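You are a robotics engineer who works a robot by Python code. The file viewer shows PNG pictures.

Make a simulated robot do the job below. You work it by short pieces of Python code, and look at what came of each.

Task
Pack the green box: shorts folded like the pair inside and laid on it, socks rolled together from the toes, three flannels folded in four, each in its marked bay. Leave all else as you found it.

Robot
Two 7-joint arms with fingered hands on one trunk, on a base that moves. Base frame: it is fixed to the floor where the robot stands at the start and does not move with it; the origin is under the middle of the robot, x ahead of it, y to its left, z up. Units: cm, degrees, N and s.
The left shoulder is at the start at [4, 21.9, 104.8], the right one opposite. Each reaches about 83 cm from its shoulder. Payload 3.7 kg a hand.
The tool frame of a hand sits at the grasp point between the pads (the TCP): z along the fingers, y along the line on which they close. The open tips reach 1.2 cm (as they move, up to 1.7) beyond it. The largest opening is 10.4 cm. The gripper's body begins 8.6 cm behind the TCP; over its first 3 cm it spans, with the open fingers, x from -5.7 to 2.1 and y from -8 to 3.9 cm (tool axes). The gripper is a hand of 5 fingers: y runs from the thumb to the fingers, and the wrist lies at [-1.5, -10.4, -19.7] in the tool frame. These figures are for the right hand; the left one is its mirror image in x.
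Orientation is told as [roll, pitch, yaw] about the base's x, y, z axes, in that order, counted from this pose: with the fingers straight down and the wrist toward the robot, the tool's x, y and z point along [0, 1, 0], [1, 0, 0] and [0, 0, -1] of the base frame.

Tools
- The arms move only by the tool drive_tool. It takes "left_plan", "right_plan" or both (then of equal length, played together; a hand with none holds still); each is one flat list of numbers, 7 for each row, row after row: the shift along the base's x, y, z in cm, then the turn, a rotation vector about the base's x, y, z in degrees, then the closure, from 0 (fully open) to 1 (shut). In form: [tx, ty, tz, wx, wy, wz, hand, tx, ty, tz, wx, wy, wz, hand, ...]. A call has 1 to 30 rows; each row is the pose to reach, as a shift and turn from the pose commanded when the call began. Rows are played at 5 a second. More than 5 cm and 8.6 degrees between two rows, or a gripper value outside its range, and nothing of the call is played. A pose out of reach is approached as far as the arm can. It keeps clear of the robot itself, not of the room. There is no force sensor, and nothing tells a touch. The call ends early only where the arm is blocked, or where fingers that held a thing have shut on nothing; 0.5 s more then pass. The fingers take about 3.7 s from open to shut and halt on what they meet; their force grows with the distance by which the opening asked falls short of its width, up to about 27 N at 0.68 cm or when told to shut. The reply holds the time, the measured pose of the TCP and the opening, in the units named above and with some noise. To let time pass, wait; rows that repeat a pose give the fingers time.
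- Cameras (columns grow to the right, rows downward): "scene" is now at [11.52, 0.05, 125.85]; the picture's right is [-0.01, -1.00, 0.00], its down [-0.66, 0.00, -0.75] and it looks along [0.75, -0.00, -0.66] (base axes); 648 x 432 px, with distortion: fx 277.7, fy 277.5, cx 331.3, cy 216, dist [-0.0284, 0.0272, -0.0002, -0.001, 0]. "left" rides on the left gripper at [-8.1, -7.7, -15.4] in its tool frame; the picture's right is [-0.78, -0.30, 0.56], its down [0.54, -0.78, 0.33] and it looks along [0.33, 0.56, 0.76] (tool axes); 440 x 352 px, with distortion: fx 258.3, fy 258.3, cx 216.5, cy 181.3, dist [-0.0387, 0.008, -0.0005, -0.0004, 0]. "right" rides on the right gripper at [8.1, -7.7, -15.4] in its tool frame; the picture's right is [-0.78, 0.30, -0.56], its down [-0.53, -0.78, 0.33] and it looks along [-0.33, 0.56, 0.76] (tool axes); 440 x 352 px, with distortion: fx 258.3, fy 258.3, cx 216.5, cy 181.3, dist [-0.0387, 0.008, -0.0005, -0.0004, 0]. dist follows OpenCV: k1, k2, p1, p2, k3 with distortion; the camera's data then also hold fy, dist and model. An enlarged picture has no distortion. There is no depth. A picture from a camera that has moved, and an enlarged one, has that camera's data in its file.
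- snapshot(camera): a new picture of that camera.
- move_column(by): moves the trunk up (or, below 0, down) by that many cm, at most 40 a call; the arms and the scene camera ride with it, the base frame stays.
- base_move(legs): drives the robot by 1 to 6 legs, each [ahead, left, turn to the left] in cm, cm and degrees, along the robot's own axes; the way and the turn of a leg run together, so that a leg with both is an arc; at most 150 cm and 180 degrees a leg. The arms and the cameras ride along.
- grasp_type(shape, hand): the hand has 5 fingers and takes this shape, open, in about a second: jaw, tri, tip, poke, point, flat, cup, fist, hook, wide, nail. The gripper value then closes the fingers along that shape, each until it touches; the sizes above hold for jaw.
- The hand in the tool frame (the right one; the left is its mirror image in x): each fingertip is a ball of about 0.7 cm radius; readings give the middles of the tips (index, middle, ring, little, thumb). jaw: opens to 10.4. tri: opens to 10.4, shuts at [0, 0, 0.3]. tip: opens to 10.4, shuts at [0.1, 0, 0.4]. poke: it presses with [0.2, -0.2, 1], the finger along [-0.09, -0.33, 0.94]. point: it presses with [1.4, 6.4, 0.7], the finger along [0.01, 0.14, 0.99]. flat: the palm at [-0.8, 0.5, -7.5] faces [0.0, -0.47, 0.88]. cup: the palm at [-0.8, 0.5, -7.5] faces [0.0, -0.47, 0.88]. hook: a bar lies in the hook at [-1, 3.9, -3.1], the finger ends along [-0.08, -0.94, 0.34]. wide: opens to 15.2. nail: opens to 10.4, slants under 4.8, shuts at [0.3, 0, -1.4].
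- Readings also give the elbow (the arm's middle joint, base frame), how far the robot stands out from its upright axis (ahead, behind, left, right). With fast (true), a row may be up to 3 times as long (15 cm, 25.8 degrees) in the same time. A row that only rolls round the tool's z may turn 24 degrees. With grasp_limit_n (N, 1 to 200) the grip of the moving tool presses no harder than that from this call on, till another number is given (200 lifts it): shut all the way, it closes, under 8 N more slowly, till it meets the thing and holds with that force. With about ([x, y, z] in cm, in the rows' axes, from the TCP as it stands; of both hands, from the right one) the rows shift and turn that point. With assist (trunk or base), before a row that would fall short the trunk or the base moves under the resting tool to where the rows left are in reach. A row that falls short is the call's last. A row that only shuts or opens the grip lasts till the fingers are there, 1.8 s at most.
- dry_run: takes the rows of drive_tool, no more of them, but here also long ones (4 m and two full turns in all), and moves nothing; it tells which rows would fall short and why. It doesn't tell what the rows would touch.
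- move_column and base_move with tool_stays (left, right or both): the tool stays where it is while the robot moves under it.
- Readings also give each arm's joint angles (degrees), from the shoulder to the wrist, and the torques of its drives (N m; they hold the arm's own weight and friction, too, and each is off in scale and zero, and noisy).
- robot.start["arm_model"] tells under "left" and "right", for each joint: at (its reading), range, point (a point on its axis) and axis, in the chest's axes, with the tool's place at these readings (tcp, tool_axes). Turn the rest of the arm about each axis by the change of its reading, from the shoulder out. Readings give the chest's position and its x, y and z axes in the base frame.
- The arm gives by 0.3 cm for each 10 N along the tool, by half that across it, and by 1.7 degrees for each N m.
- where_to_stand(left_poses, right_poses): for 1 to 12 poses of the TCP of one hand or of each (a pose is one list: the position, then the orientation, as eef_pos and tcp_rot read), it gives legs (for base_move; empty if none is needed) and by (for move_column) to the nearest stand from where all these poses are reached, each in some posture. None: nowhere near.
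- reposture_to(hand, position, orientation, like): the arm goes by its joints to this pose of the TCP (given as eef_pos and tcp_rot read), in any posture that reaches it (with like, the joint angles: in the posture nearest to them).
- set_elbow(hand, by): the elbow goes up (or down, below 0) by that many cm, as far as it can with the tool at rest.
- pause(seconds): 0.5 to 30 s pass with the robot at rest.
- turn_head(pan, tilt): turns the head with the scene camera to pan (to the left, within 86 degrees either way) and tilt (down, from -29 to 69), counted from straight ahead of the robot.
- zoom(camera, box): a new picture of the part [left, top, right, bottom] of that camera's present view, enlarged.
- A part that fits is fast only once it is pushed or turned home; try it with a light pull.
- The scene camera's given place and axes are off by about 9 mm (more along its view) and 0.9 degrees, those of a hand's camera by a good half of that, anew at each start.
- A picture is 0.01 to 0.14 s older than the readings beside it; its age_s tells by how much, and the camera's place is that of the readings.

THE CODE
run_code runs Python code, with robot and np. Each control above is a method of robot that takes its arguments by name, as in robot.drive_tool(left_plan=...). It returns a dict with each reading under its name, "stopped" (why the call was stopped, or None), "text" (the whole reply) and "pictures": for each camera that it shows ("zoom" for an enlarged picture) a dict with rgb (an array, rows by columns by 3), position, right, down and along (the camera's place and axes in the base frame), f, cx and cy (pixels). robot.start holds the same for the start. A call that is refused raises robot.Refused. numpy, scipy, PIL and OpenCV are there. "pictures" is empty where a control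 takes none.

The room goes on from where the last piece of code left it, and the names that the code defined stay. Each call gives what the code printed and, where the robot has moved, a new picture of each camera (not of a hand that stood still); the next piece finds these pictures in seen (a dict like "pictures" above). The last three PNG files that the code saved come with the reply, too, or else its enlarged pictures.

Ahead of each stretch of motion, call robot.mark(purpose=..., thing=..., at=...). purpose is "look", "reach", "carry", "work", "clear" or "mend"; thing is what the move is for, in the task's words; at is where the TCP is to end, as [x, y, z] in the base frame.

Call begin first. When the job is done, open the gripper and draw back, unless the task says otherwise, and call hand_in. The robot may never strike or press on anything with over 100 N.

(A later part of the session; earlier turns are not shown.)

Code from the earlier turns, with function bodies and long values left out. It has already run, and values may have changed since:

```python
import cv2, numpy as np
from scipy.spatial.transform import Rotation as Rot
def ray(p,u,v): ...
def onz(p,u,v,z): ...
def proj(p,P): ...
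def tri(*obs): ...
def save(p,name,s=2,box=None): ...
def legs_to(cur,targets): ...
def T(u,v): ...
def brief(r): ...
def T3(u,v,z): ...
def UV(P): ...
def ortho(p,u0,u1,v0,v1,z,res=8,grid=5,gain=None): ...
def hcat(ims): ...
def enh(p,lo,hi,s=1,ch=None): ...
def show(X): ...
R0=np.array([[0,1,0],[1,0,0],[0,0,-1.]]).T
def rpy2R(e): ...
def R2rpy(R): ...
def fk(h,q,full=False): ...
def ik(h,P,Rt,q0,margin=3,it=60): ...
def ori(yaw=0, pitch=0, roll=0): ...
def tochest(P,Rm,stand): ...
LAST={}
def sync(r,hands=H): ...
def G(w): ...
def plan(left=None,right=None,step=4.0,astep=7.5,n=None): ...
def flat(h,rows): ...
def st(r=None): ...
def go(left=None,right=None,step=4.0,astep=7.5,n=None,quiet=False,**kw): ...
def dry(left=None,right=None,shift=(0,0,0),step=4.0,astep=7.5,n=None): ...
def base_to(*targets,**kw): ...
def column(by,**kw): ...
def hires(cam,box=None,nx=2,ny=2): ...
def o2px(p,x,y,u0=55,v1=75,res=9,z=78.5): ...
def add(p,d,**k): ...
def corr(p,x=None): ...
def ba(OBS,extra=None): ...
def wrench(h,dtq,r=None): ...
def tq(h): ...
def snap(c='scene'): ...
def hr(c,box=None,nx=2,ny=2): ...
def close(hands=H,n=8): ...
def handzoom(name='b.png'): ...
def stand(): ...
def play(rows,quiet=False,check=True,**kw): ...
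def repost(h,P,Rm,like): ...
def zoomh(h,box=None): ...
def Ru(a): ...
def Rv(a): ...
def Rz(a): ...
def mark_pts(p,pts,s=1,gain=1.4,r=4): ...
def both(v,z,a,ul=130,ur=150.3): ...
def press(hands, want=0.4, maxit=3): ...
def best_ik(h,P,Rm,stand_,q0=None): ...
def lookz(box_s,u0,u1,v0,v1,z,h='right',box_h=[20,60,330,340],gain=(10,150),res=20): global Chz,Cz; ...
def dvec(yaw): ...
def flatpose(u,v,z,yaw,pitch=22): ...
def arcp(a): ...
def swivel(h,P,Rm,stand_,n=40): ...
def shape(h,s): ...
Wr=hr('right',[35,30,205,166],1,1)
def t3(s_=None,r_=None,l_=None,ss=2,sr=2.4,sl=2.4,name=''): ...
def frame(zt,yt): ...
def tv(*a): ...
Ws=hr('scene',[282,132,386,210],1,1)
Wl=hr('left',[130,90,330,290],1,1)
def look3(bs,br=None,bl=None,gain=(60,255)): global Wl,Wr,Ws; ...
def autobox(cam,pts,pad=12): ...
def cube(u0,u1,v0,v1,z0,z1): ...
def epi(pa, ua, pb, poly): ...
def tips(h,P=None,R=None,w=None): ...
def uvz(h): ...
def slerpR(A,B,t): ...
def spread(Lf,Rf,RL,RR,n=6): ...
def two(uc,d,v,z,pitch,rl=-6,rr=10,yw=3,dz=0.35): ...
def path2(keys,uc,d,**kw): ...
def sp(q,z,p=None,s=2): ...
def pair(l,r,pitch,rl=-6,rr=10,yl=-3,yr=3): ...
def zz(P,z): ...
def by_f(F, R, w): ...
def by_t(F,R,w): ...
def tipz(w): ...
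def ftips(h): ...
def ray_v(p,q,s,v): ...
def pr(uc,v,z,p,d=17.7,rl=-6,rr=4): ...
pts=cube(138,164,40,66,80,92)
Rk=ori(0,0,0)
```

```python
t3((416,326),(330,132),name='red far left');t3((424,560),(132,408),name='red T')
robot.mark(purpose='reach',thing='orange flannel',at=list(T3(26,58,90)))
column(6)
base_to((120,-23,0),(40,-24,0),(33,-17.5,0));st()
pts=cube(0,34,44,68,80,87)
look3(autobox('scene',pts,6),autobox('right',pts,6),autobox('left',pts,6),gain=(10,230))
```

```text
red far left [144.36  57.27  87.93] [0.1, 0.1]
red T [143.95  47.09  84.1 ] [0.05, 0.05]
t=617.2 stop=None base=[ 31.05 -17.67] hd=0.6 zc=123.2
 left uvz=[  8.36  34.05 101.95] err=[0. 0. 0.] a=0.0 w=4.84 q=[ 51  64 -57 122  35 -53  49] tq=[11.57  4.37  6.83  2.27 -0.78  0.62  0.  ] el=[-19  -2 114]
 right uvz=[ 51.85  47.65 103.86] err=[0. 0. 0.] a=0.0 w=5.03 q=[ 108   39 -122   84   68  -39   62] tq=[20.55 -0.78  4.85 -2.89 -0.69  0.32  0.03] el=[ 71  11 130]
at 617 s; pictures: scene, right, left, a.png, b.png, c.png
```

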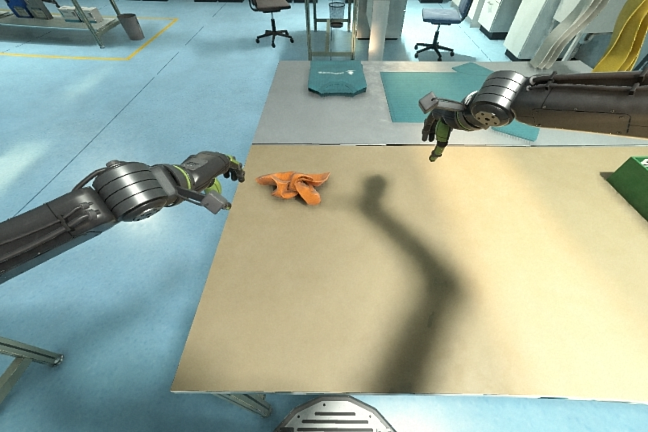

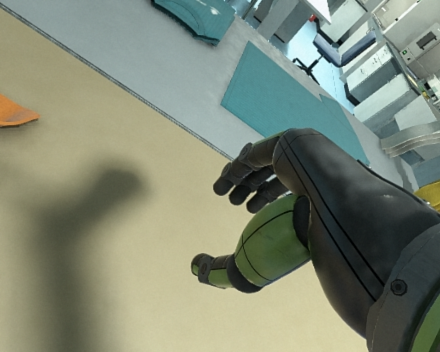

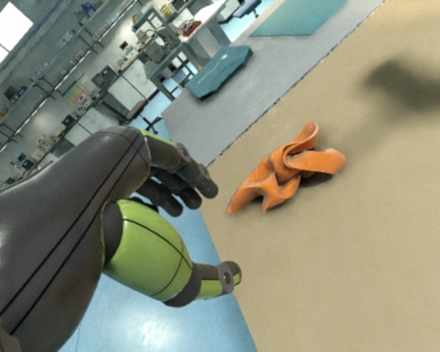

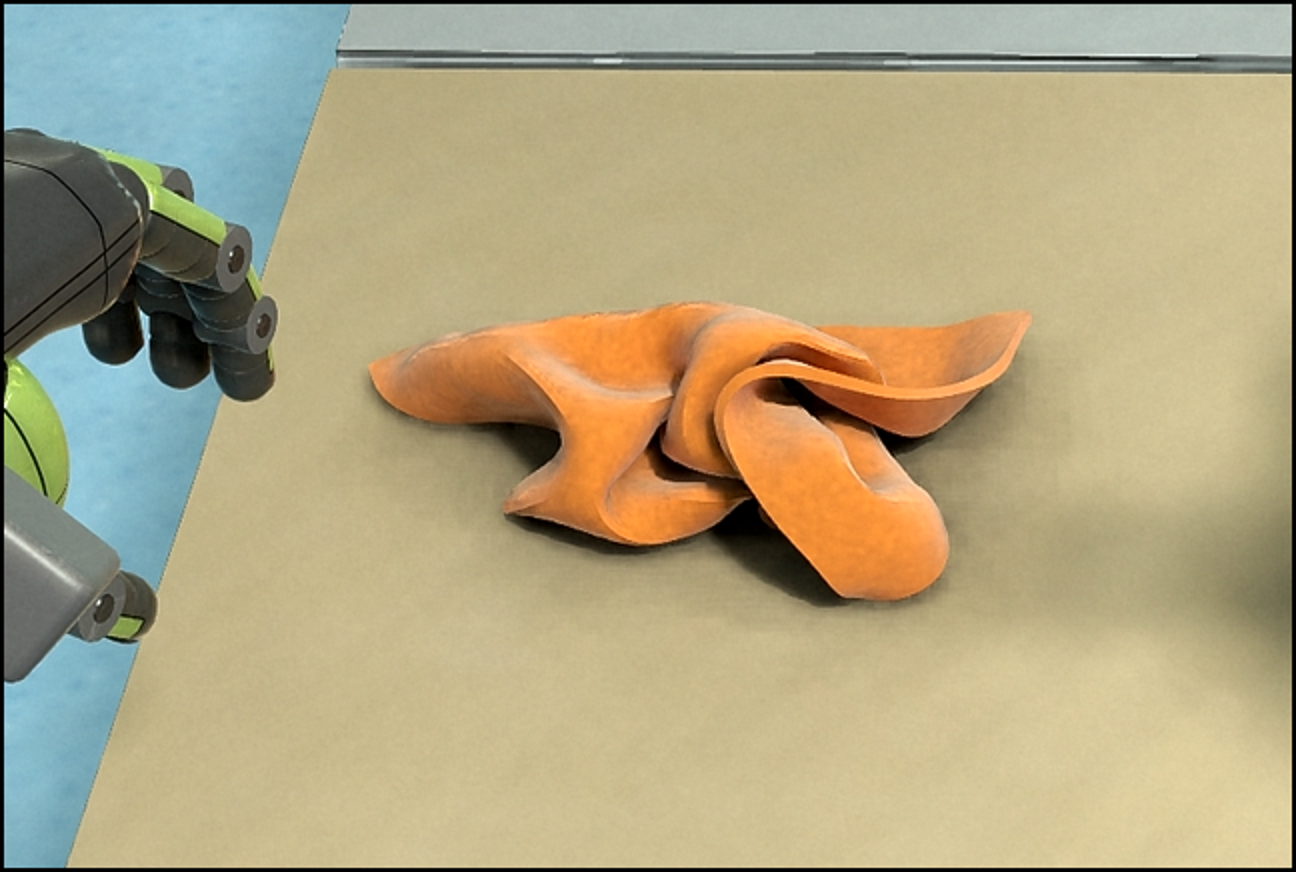

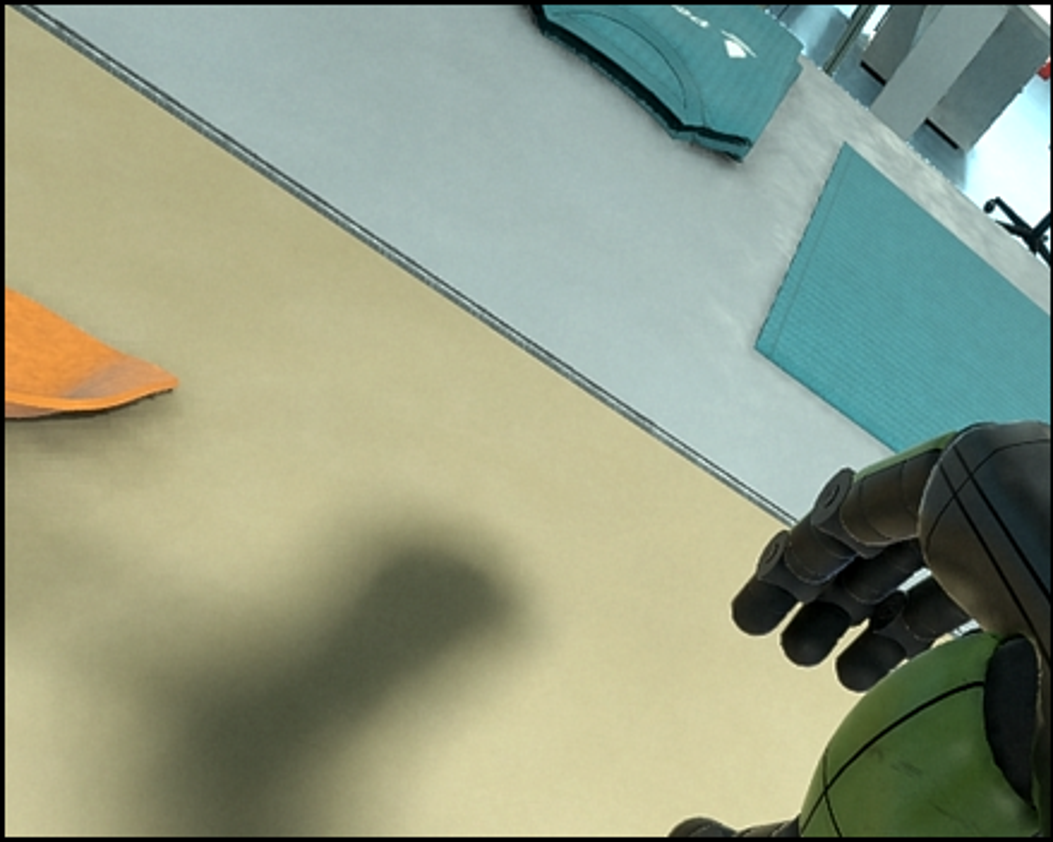

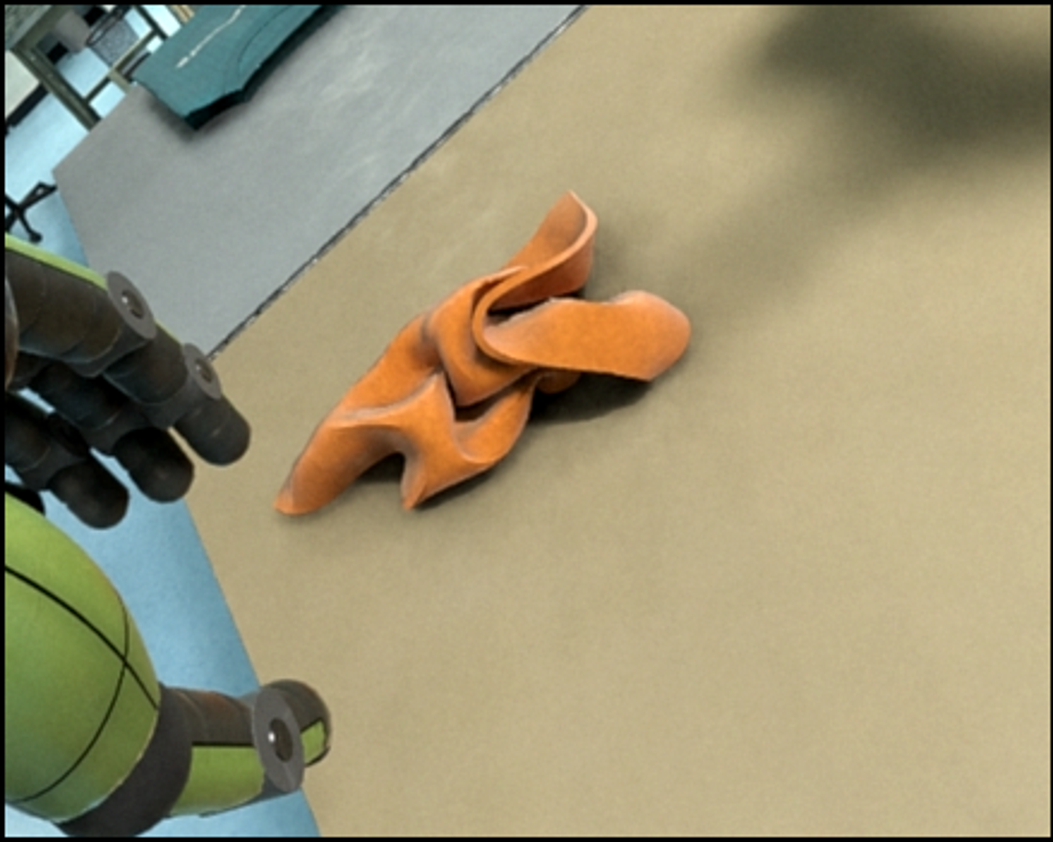

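```python
Q1=t3((1031,315),(178,383),(571,192),name='Q1');Q2=t3((841,595),None,(648,379),name='Q2')
t3((504,511),None,(408,508),name='Q3?');t3((369,368),None,(277,505),name='Q4?')
polyS=np.array([(1031,315),(1015,350),(990,377),(950,393),(900,395),(850,385),(800,370),(765,368),(735,383),(718,415),(728,455),(770,515),(810,562),(841,595)])/2
print('edge Q1-Q2')
for q in [(585,205),(595,225),(575,250),(530,272),(490,295),(476,325),(490,352),(540,366),(600,373),(630,377)]: epi(Wl,np.array(q)/2.4,Ws,polyS)
print('from Q2 on')
polyS=np.array([(841,595),(870,600),(905,597),(935,580),(948,550),(943,520),(925,492)])/2
for q in [(665,370),(680,355),(690,332),(683,312),(660,296)]: epi(Wl,np.array(q)/2.4,Ws,polyS)
print('from Q1 on')
polyS=np.array([(1031,315),(1000,313),(970,321),(930,327),(880,326),(830,326)])/2
for q in [(160,370),(110,347),(60,320),(15,293)]: epi(Wr,np.array(q)/2.4,Ws,polyS)
t3((915,436),None,(588,283),name='Q1 flap foot')
```

```text
Q1 [28.53 63.36 82.24] [0.12, 0.17, 0.11]
Q2 [22.21 49.43 81.82] [0.02, 0.02]
Q3? [10.   53.55 81.54] [0.03, 0.03]
Q4? [ 4.17 59.94 82.35] [0.03, 0.03]
edge Q1-Q2
[27.93 60.95 82.84] 0.0
[26.19 56.33 85.  ] 0.0
[26.36 61.47 80.54] 0.0
[21.95 54.74 86.75] 0.0
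[19.8  54.54 87.46] 0.0
[19.33 60.57 81.96] 0.0
[ 25.86 109.28  39.05] 0.0
[19.16 51.73 84.64] 0.01
[20.79 50.1  83.43] 0.0
[21.66 49.63 82.49] 0.0
from Q2 on
[23.02 49.34 81.7 ] 0.0
[22.91 46.56 84.83] 0.0
[25.14 50.22 81.56] 0.0
[25.67 51.1  81.91] 0.0
[25.6  52.28 82.47] 0.0
from Q1 on
[27.88 63.14 82.5 ] 0.0
[25.59 63.12 82.04] 0.0
[23.34 63.11 81.87] 0.0
[21.36 63.12 81.85] 0.0
Q1 flap foot [24.42 56.46 82.47] [0.06, 0.06]
at 617 s; pictures: none, as the robot has not moved
```

```python
Pg=T3(26,60.5,82.6);Rg=ori(45,42,0)
def rpy(R): 
    return list(Rot.from_matrix(R@R0.T).as_euler('xyz',degrees=True))
print(np.round(rpy(rpy2R(LAST['right_tcp_rot'])),1),LAST['right_tcp_rot'])
print(robot.where_to_stand(right_poses=[list(Pg)+rpy(Rg),list(T3(26,60.5,82.6))+rpy(ori(55,35,0))])['text'])
```

```text
[ 4.  -7.9 83.7] [4.0, -7.9, 83.7]
legs: [[22.5, -7.5, 0.0]]
by: -10.0
at 617 s; pictures: scene
```

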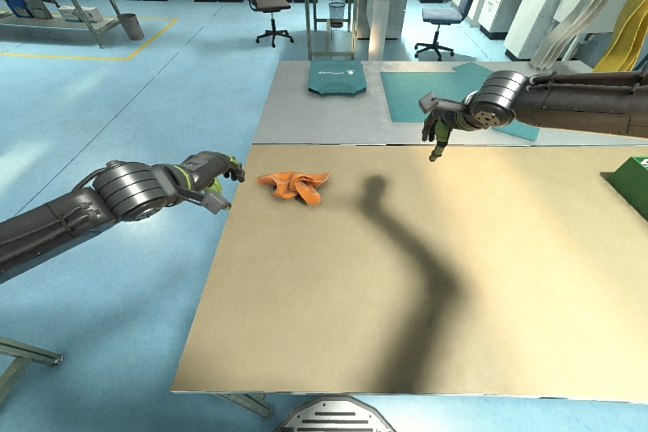

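```python
print(stand())
c=np.array(LAST['chest position']);print(UV(c),UV(np.array(LAST['robot x, y, heading'][:2]+[0])))
for hd in (0,12,20):
  for zc in (123,113,106):
    for Rg in (ori(45,42,0),ori(30,42,0)):
        s=stand();o=best_ik('right',Pg,Rg,(s[0],s[1],hd,zc),q0=[70,20,-90,50,40,-20,60])
        print(hd,zc,[np.round(x,1) for x in o])
```

```text
(np.float64(30.82347123092485), np.float64(-17.356581497413256), 0.6000000000000085, np.float64(123.24))
[ 30.82 -17.36] [ 31.05 -17.67]
0 123 [array([  63.6,  -12.2, -144.9,    4. ,   78.4,   27.3,   48.8]), np.float64(8.0)]
0 123 [array([  61.8,  -14.2, -116.4,    4. ,   79.7,   18.4,   23.8]), np.float64(6.1)]
0 113 [array([  71.3,  -10.8, -145. ,    4. ,   68.4,   29.1,   63.8]), np.float64(4.0)]
0 113 [array([ 68.3, -10.7, -95.3,   7.5,  45.9,  13.3,  39.2]), np.float64(1.6)]
0 106 [array([  76.1,  -10.2, -145. ,    4. ,   58.6,   30.3,   76. ]), np.float64(1.8)]
0 106 [array([ 73.2,  -3.6, -84. ,  22.5,  15.6,   3.7,  60.6]), np.float64(0.0)]
12 123 [array([  62.2,    1.2, -136. ,    4. ,   74.6,   32.4,   48.4]), np.float64(4.1)]
12 123 [array([ 53. ,  -3. ,  -1.8,  11.8, -44.4,  18.1,  39.4]), np.float64(3.4)]
12 113 [array([  69.4,    9.8, -100.6,   16.5,   29.9,   27.6,   60. ]), np.float64(0.0)]
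12 113 [array([ 55.8,  13.8, -54.9,  41.3, -11.3,  -2.8,  61.7]), np.float64(0.0)]
12 106 [array([  78.7,   20.8, -103.3,   39.9,   36.3,   15.5,   56.6]), np.float64(0.0)]
12 106 [array([ 65.3,  22. , -70.7,  54.2,   1.6, -12.5,  66.2]), np.float64(0.0)]
20 123 [array([ 58.3,   9.8, -90.4,   4. ,  31.3,  35.9,  50.7]), np.float64(1.4)]
20 123 [array([ 45.8,   8.7, -17.7,  24.5, -28. ,  14.3,  44.9]), np.float64(0.0)]
20 113 [array([ 62.4,  30.6, -78.4,  43.2,  17.9,  14.4,  54.5]), np.float64(0.0)]
20 113 [array([ 50. ,  27.9, -53.6,  56.3, -17.5, -10. ,  72.4]), np.float64(0.0)]
20 106 [array([ 72. ,  37.2, -87.2,  55.6,  24.5,   7. ,  56.8]), np.float64(0.0)]
20 106 [array([ 61.1,  35.6, -67.8,  66.5,  -3.3, -18.2,  72.8]), np.float64(0.0)]
at 617 s; pictures: none, as the robot has not moved
```

```python
robot.mark(purpose='reach',thing='orange flannel, far right corner',at=list(T3(26,60.5,82.6)))
base_to((32,-18,18));st()
column(-10)
K=[(T3(31.5,54.5,87.5),ori(35,32,0),G(3.5))]
dry(right=K+[(T3(26,60.5,82.6),ori(40,42,0),None)])
go(right=K)
pts=cube(16,32,50,66,80,87)
look3(autobox('scene',pts,6),autobox('right',pts,6),None,gain=(10,230))
```

```text
t=618.8 stop=None base=[ 32.22 -18.19] hd=18.2 zc=123.2
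 left uvz=[ -5.27  24.33 101.98] err=[0. 0. 0.] a=0.0 w=4.84 q=[ 51  64 -57 122  35 -53  49] tq=[12.47  4.54  6.54  2.44 -0.72  0.59 -0.03] el=[-21 -18 114]
 right uvz=[ 31.95  50.58 103.85] err=[0. 0. 0.] a=0.0 w=5.03 q=[ 108   39 -122   84   69  -38   62] tq=[20.48 -0.67  5.27 -2.89 -0.71  0.48  0.01] el=[ 62  22 130]
7 rows: every row is in reach
right fingertips at the last pose, as now bent (base frame): [[81.1, 52.8, 84.3], [82.5, 53.7, 84.4], [84.1, 54.4, 84.7], [85.7, 54.6, 85.7], [84.2, 48.9, 80.1]]
t=622.3 stop=None base=[ 32.22 -18.19] hd=18.2 zc=113.2
 left uvz=[-5.27 24.36 92.03] err=[ 0.07  0.04 -0.09] a=0.1 w=4.84 q=[ 51  64 -57 122  35 -53  49] tq=[12.06  3.73  6.52  1.83 -0.67  0.7  -0.03] el=[-20 -18 104]
 right uvz=[31.56 54.47 87.41] err=[ 0.06 -0.03 -0.09] a=0.3 w=3.63 q=[ 78  46 -99  79   7 -17  84] tq=[18.94  1.41  5.91 -0.4  -0.47  0.02 -0.04] el=[ 65  21 108]
at 622 s; pictures: scene, right, left, a.png, b.png
```

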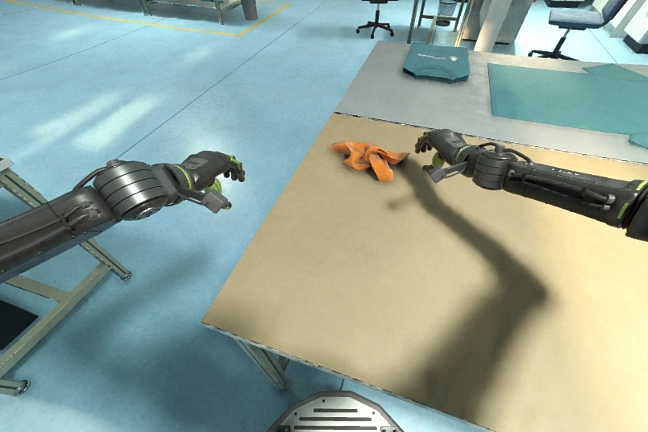

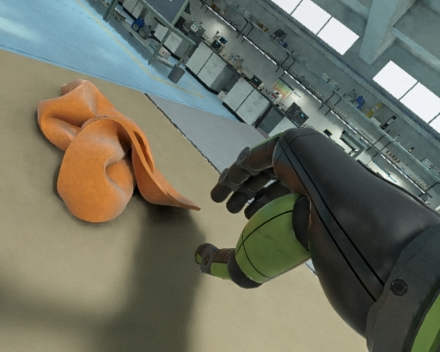

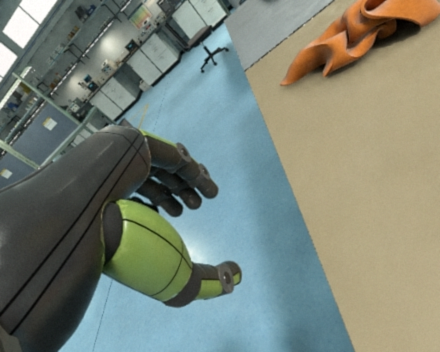

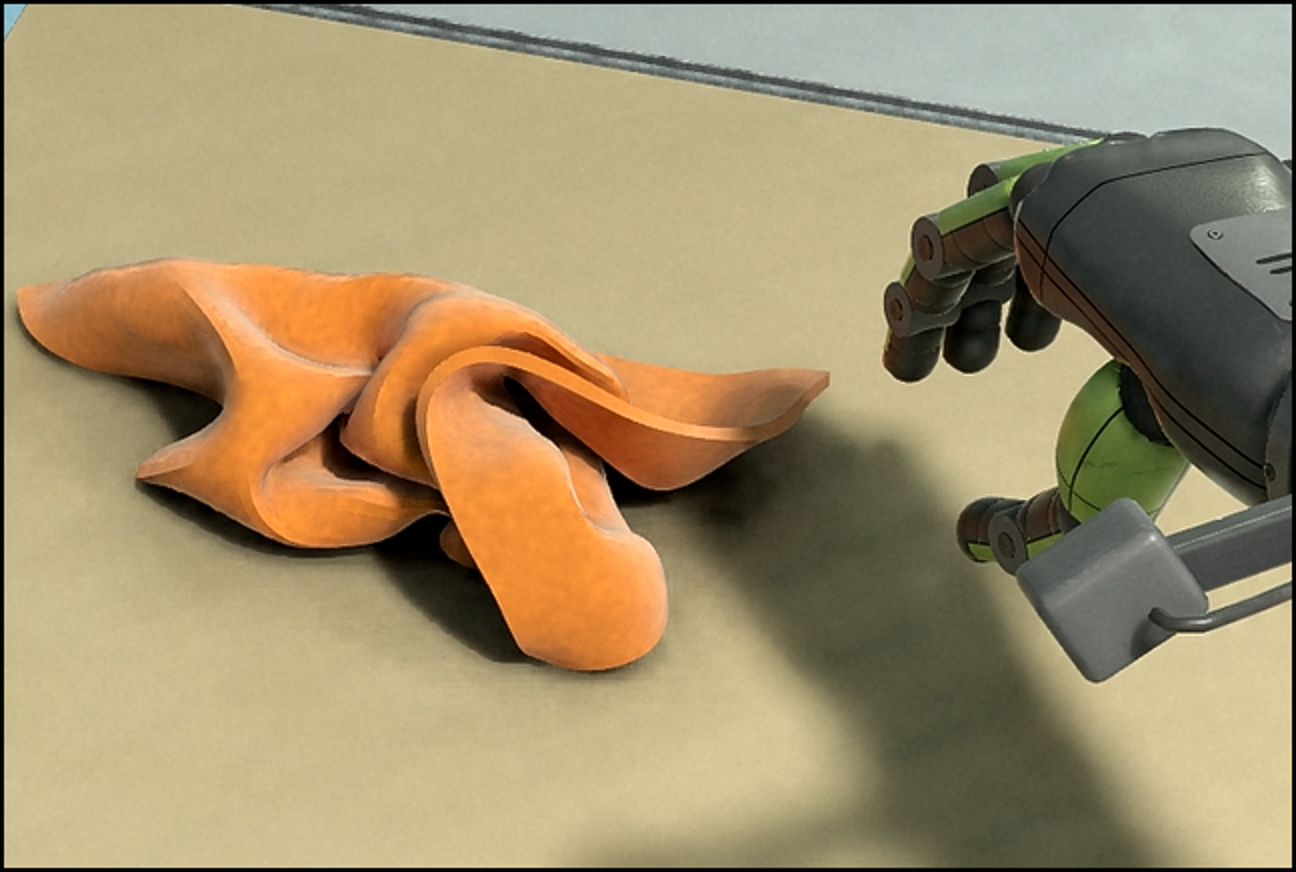

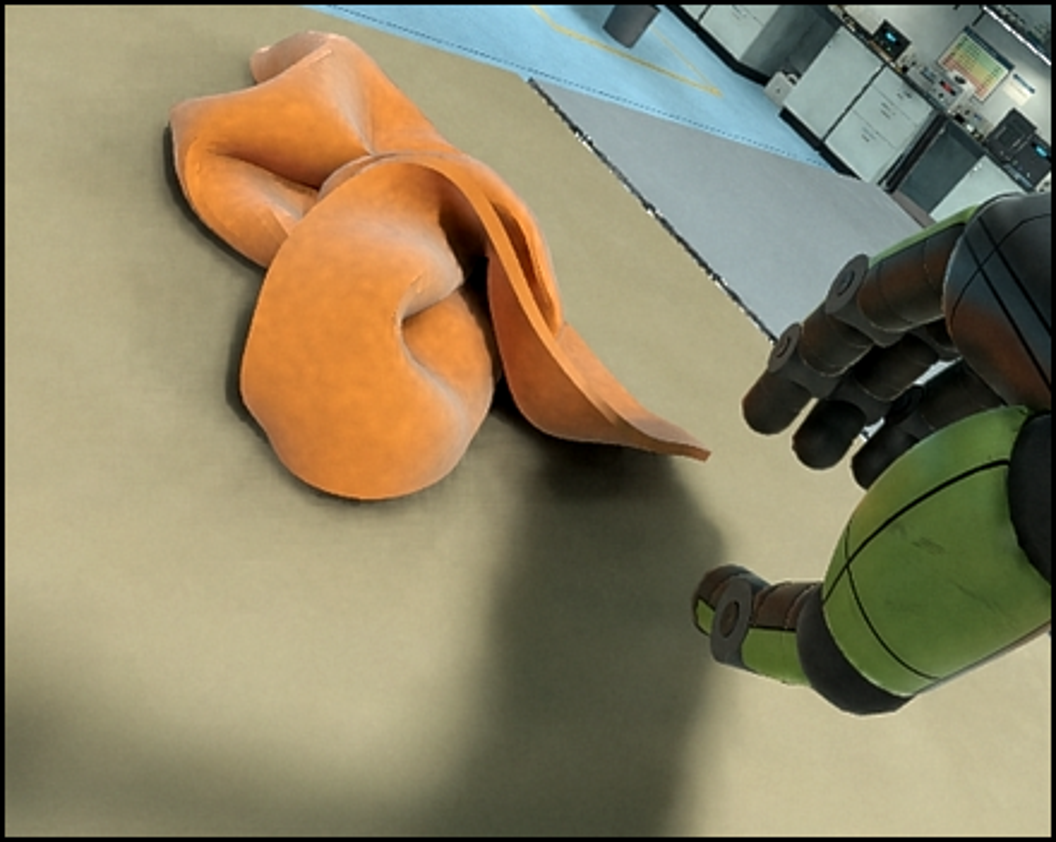

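```python
import inspect
st()
```

```text
t=622.3 stop=None base=[ 32.22 -18.19] hd=18.2 zc=113.2
 left uvz=[-5.27 24.36 92.03] err=[ 0.07  0.04 -0.09] a=0.1 w=4.84 q=[ 51  64 -57 122  35 -53  49] tq=[12.06  3.73  6.52  1.83 -0.67  0.7  -0.03] el=[-20 -18 104]
 right uvz=[31.56 54.47 87.41] err=[ 0.06 -0.03 -0.09] a=0.3 w=3.63 q=[ 78  46 -99  79   7 -17  84] tq=[18.94  1.41  5.91 -0.4  -0.47  0.02 -0.04] el=[ 65  21 108]
at 622 s; pictures: none, as the robot has not moved
```

```python
pts=cube(0,36,42,72,80,90)
bs=autobox('scene',pts,5); br=autobox('right',cube(14,34,46,68,80,90),5)
print(bs,br)
look3(bs,br)
s=robot.snapshot(camera='scene')
from PIL import Image
Image.fromarray(s['pictures']['scene']['rgb']).resize((1296,864)).save('c.png')
```

```text
[285, 95, 450, 220] [0, 0, 296, 352]
at 622 s; pictures: a.png, b.png, c.png
```

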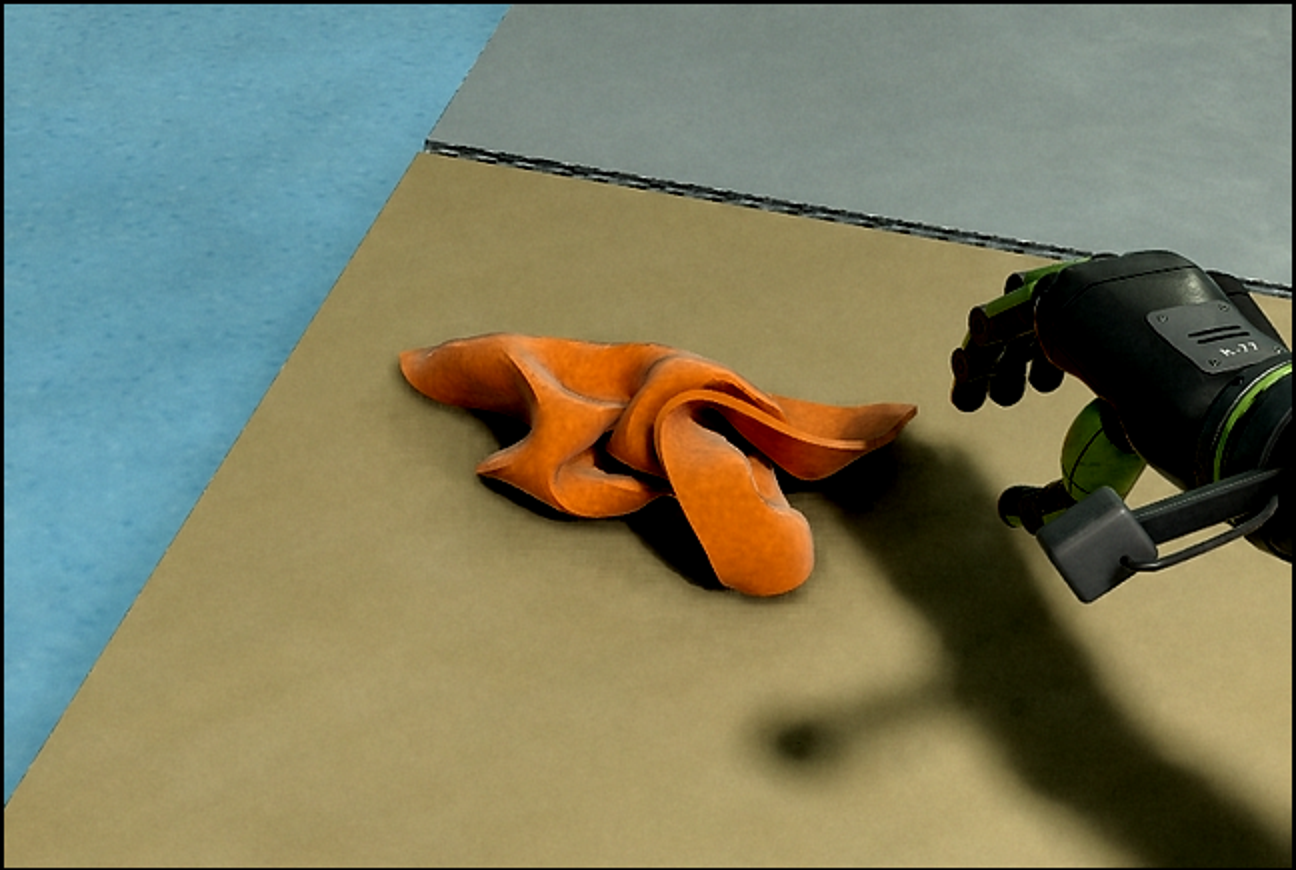

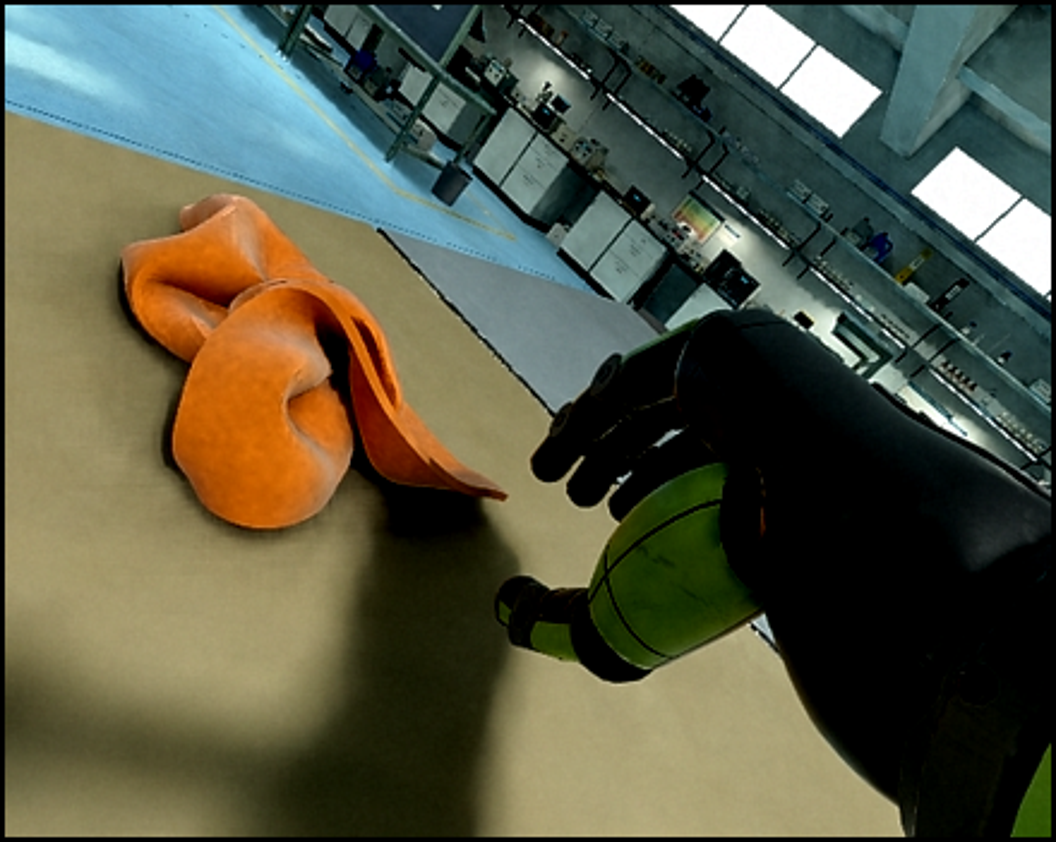

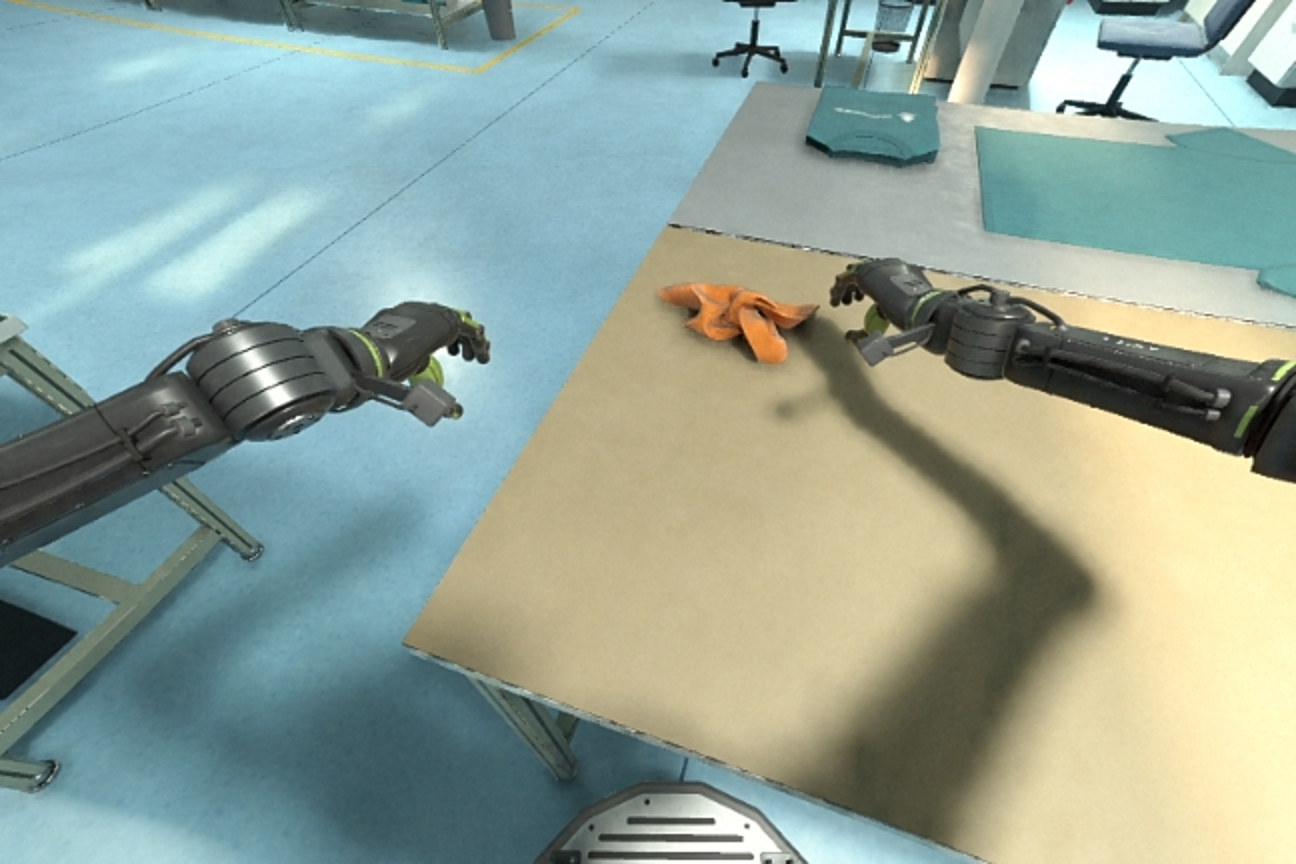

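```python
look3([365,138,415,178],[70,110,190,230])
print(ftips('right'))
```

```text
[[29.71 56.06 88.35]
 [31.16 57.   88.39]
 [32.62 57.76 88.71]
 [34.09 58.36 89.86]
 [32.72 52.87 85.93]]
at 622 s; pictures: a.png, b.png
```

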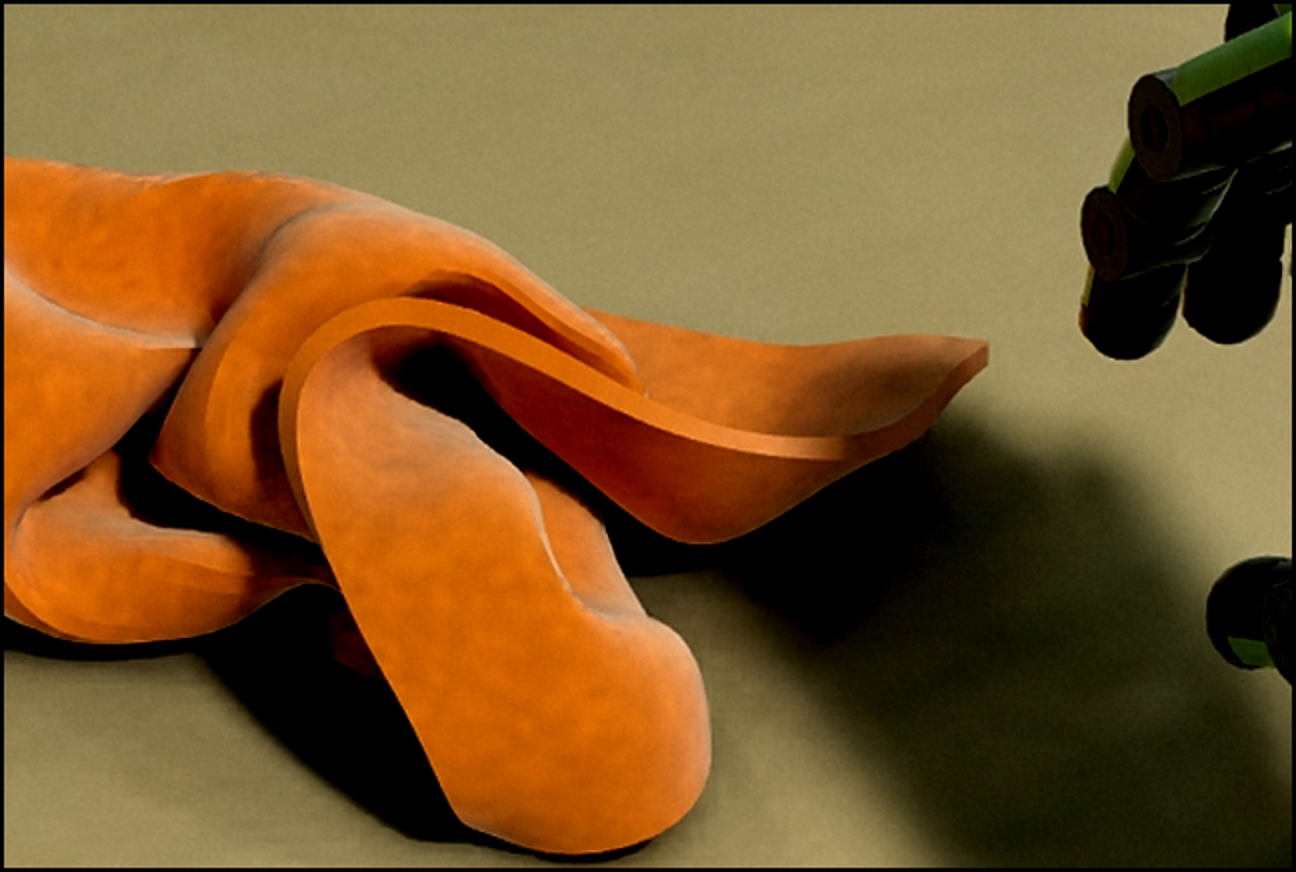

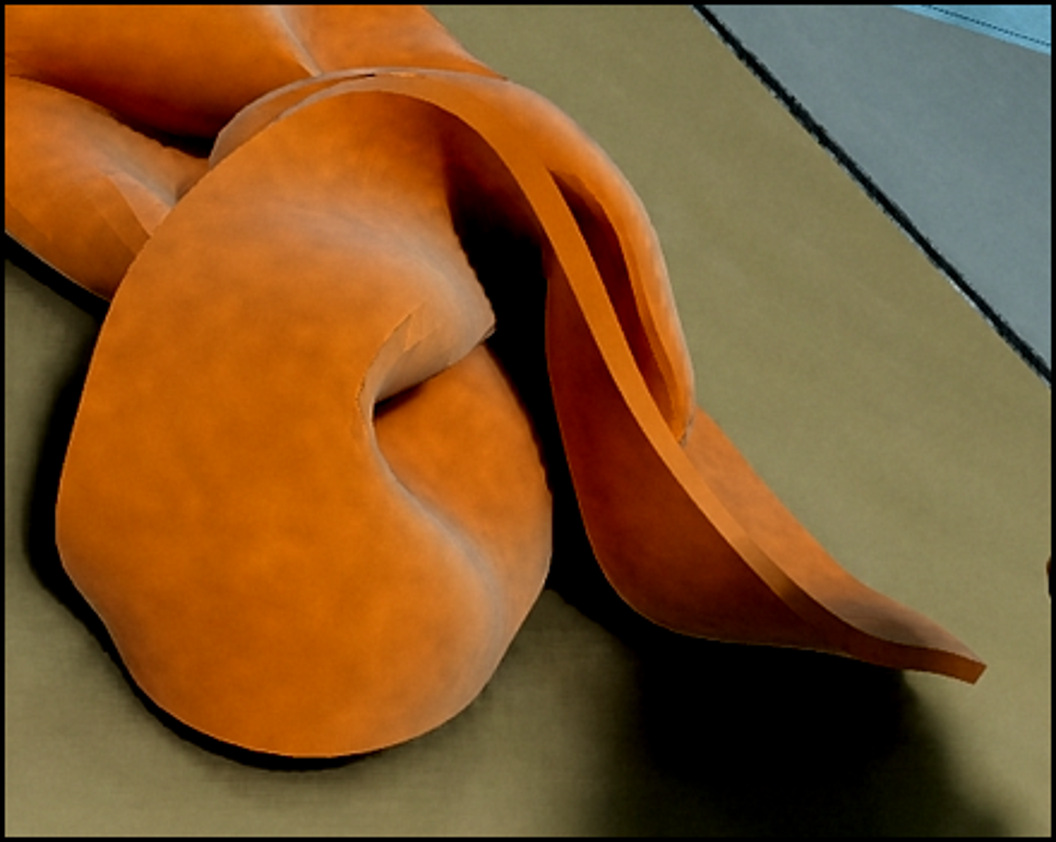

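```python
t3((988,341),(987,666),name='Q1top');t3((988,363),(977,683),name='Q1bot')
poly=np.array([(988,363),(955,398),(925,432),(890,452),(850,461),(780,460),(700,442),(620,412),(540,372),(470,340),(410,328)])
for q in [(930,672),(880,665),(840,648),(790,615),(740,560),(680,490),(620,400),(580,310),(540,225)]:
    epi(Wr,np.array(q)/2.4,Ws,poly/2)
print('far edge')
poly2=np.array([(988,341),(940,336),(890,336),(830,345),(780,346),(700,335),(640,320),(590,308)])
for q in [(940,632),(890,602),(840,565),(790,510),(740,450),(700,410)]:
    epi(Wr,np.array(q)/2.4,Ws,poly2/2)
t3((700,544),(630,608),name='foot')
t3((645,398),(686,440),name='layer')
t3((1122,318),None,None,name='') if False else None
```

```text
Q1top [28.31 61.93 83.53] [0.01, 0.01]
Q1bot [28.41 61.75 83.25] [0.04, 0.04]
[28.07 60.28 83.58] 0.0
[27.73 59.   83.74] 0.0
[27.37 58.02 83.99] 0.0
[26.8  57.   84.34] 0.0
[26.19 55.76 85.07] 0.0
[25.28 54.9  85.6 ] 0.0
[24.48 53.7  86.52] 0.0
[24.98 51.09 88.48] 0.0
[25.21 49.42 89.73] 0.0
far edge
[27.21 62.35 83.06] 0.0
[26.15 62.4  82.67] 0.0
[25.14 62.   82.62] 0.0
[23.96 61.51 82.86] 0.0
[22.43 61.68 82.78] 0.0
[21.77 60.95 83.22] 0.1
foot [24.57 57.43 81.83] [0.11, 0.11]
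layer [23.2  58.12 84.04] [0.15, 0.15]
at 622 s; pictures: none, as the robot has not moved
```

```python
W0=Wr  # keep for a second view with the same camera
for yaw,pit,sh in [(45,40,0),(52,38,0),(58,36,0),(58,36,-4.5),(64,36,-4.5),(64,34,-8)]:
    k=by_t((25.6,60.9,81.2),ori(yaw,pit,0),3.0)
    print(yaw,pit,sh,np.round(UV(k[0]),1),round(k[0][2],1),end=' ')
    dry(right=[k],shift=(0,0,sh))
```

```text
45 40 0 [24.5 62. ] 82.9 3 rows: every row is in reach
right fingertips at the last pose, as now bent (base frame): [[79.9, 53.9, 84.1], [81.3, 54.9, 84.0], [82.8, 55.8, 84.4], [84.3, 56.2, 85.4], [82.7, 51.2, 80.9]]
52 38 0 [24.3 61.9] 82.8 3 rows: right hand would fall short: row 3 (row 3: the arm is stretched; short by 1.3 cm and 2.0 degrees; the last pose is in reach with the trunk moved by -5.0 cm; with assist the robot looks for a place from which the rows are in reach)
right fingertips at the last pose, as now bent (base frame): [[79.5, 53.7, 83.9], [80.8, 54.8, 83.9], [82.1, 55.9, 84.3], [83.6, 56.5, 85.3], [82.8, 51.2, 80.9]]
58 36 0 [24.2 61.8] 82.8 4 rows: right hand would fall short: row 4 (row 4: the arm is stretched; short by 2.3 cm and 5.0 degrees; the last pose is in reach with the trunk moved by -15.0 cm; with assist the robot looks for a place from which the rows are in reach)
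right fingertips at the last pose, as now bent (base frame): [[79.2, 53.4, 83.8], [80.4, 54.6, 83.7], [81.6, 55.8, 84.1], [83.0, 56.6, 85.2], [82.8, 51.2, 80.9]]
58 36 -4.5 [24.2 61.8] 82.8 4 rows: right hand would fall short: row 4 (row 4: the arm is stretched; short by 1.3 cm and 3.0 degrees; the last pose is in reach with the trunk moved by -10.0 cm; with assist the robot looks for a place from which the rows are in reach)
right fingertips at the last pose, as now bent (base frame): [[79.2, 53.4, 88.3], [80.4, 54.6, 88.2], [81.6, 55.8, 88.6], [83.0, 56.6, 89.7], [82.8, 51.2, 85.4]]
64 36 -4.5 [24.1 61.6] 82.8 4 rows: right hand would fall short: row 4 (row 4: the arm is stretched; short by 2.1 cm and 5.0 degrees; no clear posture reaches the last pose from here; it does with the base 10.0 cm ahead and 0.0 to the left; with assist the robot looks for a place from which the rows are in reach)
right fingertips at the last pose, as now bent (base frame): [[79.0, 53.0, 88.3], [80.0, 54.4, 88.2], [81.1, 55.7, 88.6], [82.4, 56.7, 89.7], [82.8, 51.2, 85.4]]
64 34 -8 [24.  61.7] 82.7 4 rows: right hand would fall short: row 4 (row 4: the arm is stretched; short by 1.7 cm and 4.0 degrees; no clear posture reaches the last pose from here; it does with the base 10.0 cm ahead and 0.0 to the left; it does with the tool turned by [21.0, -14.0, -17.0] degrees about the base axes; with assist the robot looks for a place from which the rows are in reach)
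right fingertips at the last pose, as now bent (base frame): [[79.0, 53.1, 91.7], [80.0, 54.4, 91.6], [81.0, 55.8, 92.0], [82.3, 56.7, 93.1], [82.8, 51.2, 89.0]]
at 622 s; pictures: scene
```

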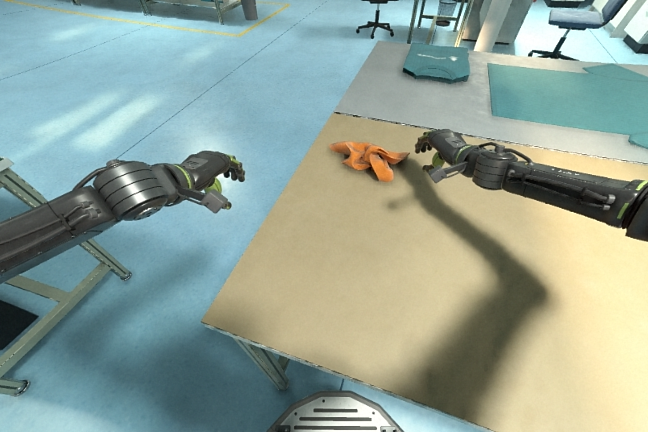

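```python
R=ori(46,39,0)
robot.mark(purpose='reach',thing='orange flannel',at=list(T3(25.1,60.9,81.9)))
go(right=[by_t((29.0,57.3,81.35),R,3.6)],step=2.5)
print(ftips('right'))
bs=autobox('scene',cube(19,32,54,66,80,86),2); br=autobox('right',cube(21,30,55,66,80,85),5)
print(bs,br);look3(bs,br)
```

```text
t=623.4 stop=None base=[ 32.22 -18.19] hd=18.2 zc=113.2
 left uvz=[-5.3  24.37 92.02] err=[ 0.03  0.04 -0.1 ] a=0.1 w=4.84 q=[ 51  64 -57 122  35 -53  49] tq=[11.5   4.62  6.94  2.54 -0.73  0.77  0.04] el=[-20 -18 104]
 right uvz=[27.55 58.59 83.03] err=[-0.12 -0.   -0.16] a=0.3 w=3.67 q=[ 63  32 -76  48  -7  11  78] tq=[20.91  2.94  4.91  1.29  0.26  0.14 -0.01] el=[ 58  21 101]
[[25.53 59.71 84.26]
 [26.68 60.96 84.23]
 [28.09 61.91 84.56]
 [29.51 62.68 85.69]
 [28.85 57.38 81.32]]
[369, 129, 428, 183] [107, 135, 286, 297]
at 623 s; pictures: scene, right, a.png, b.png
```

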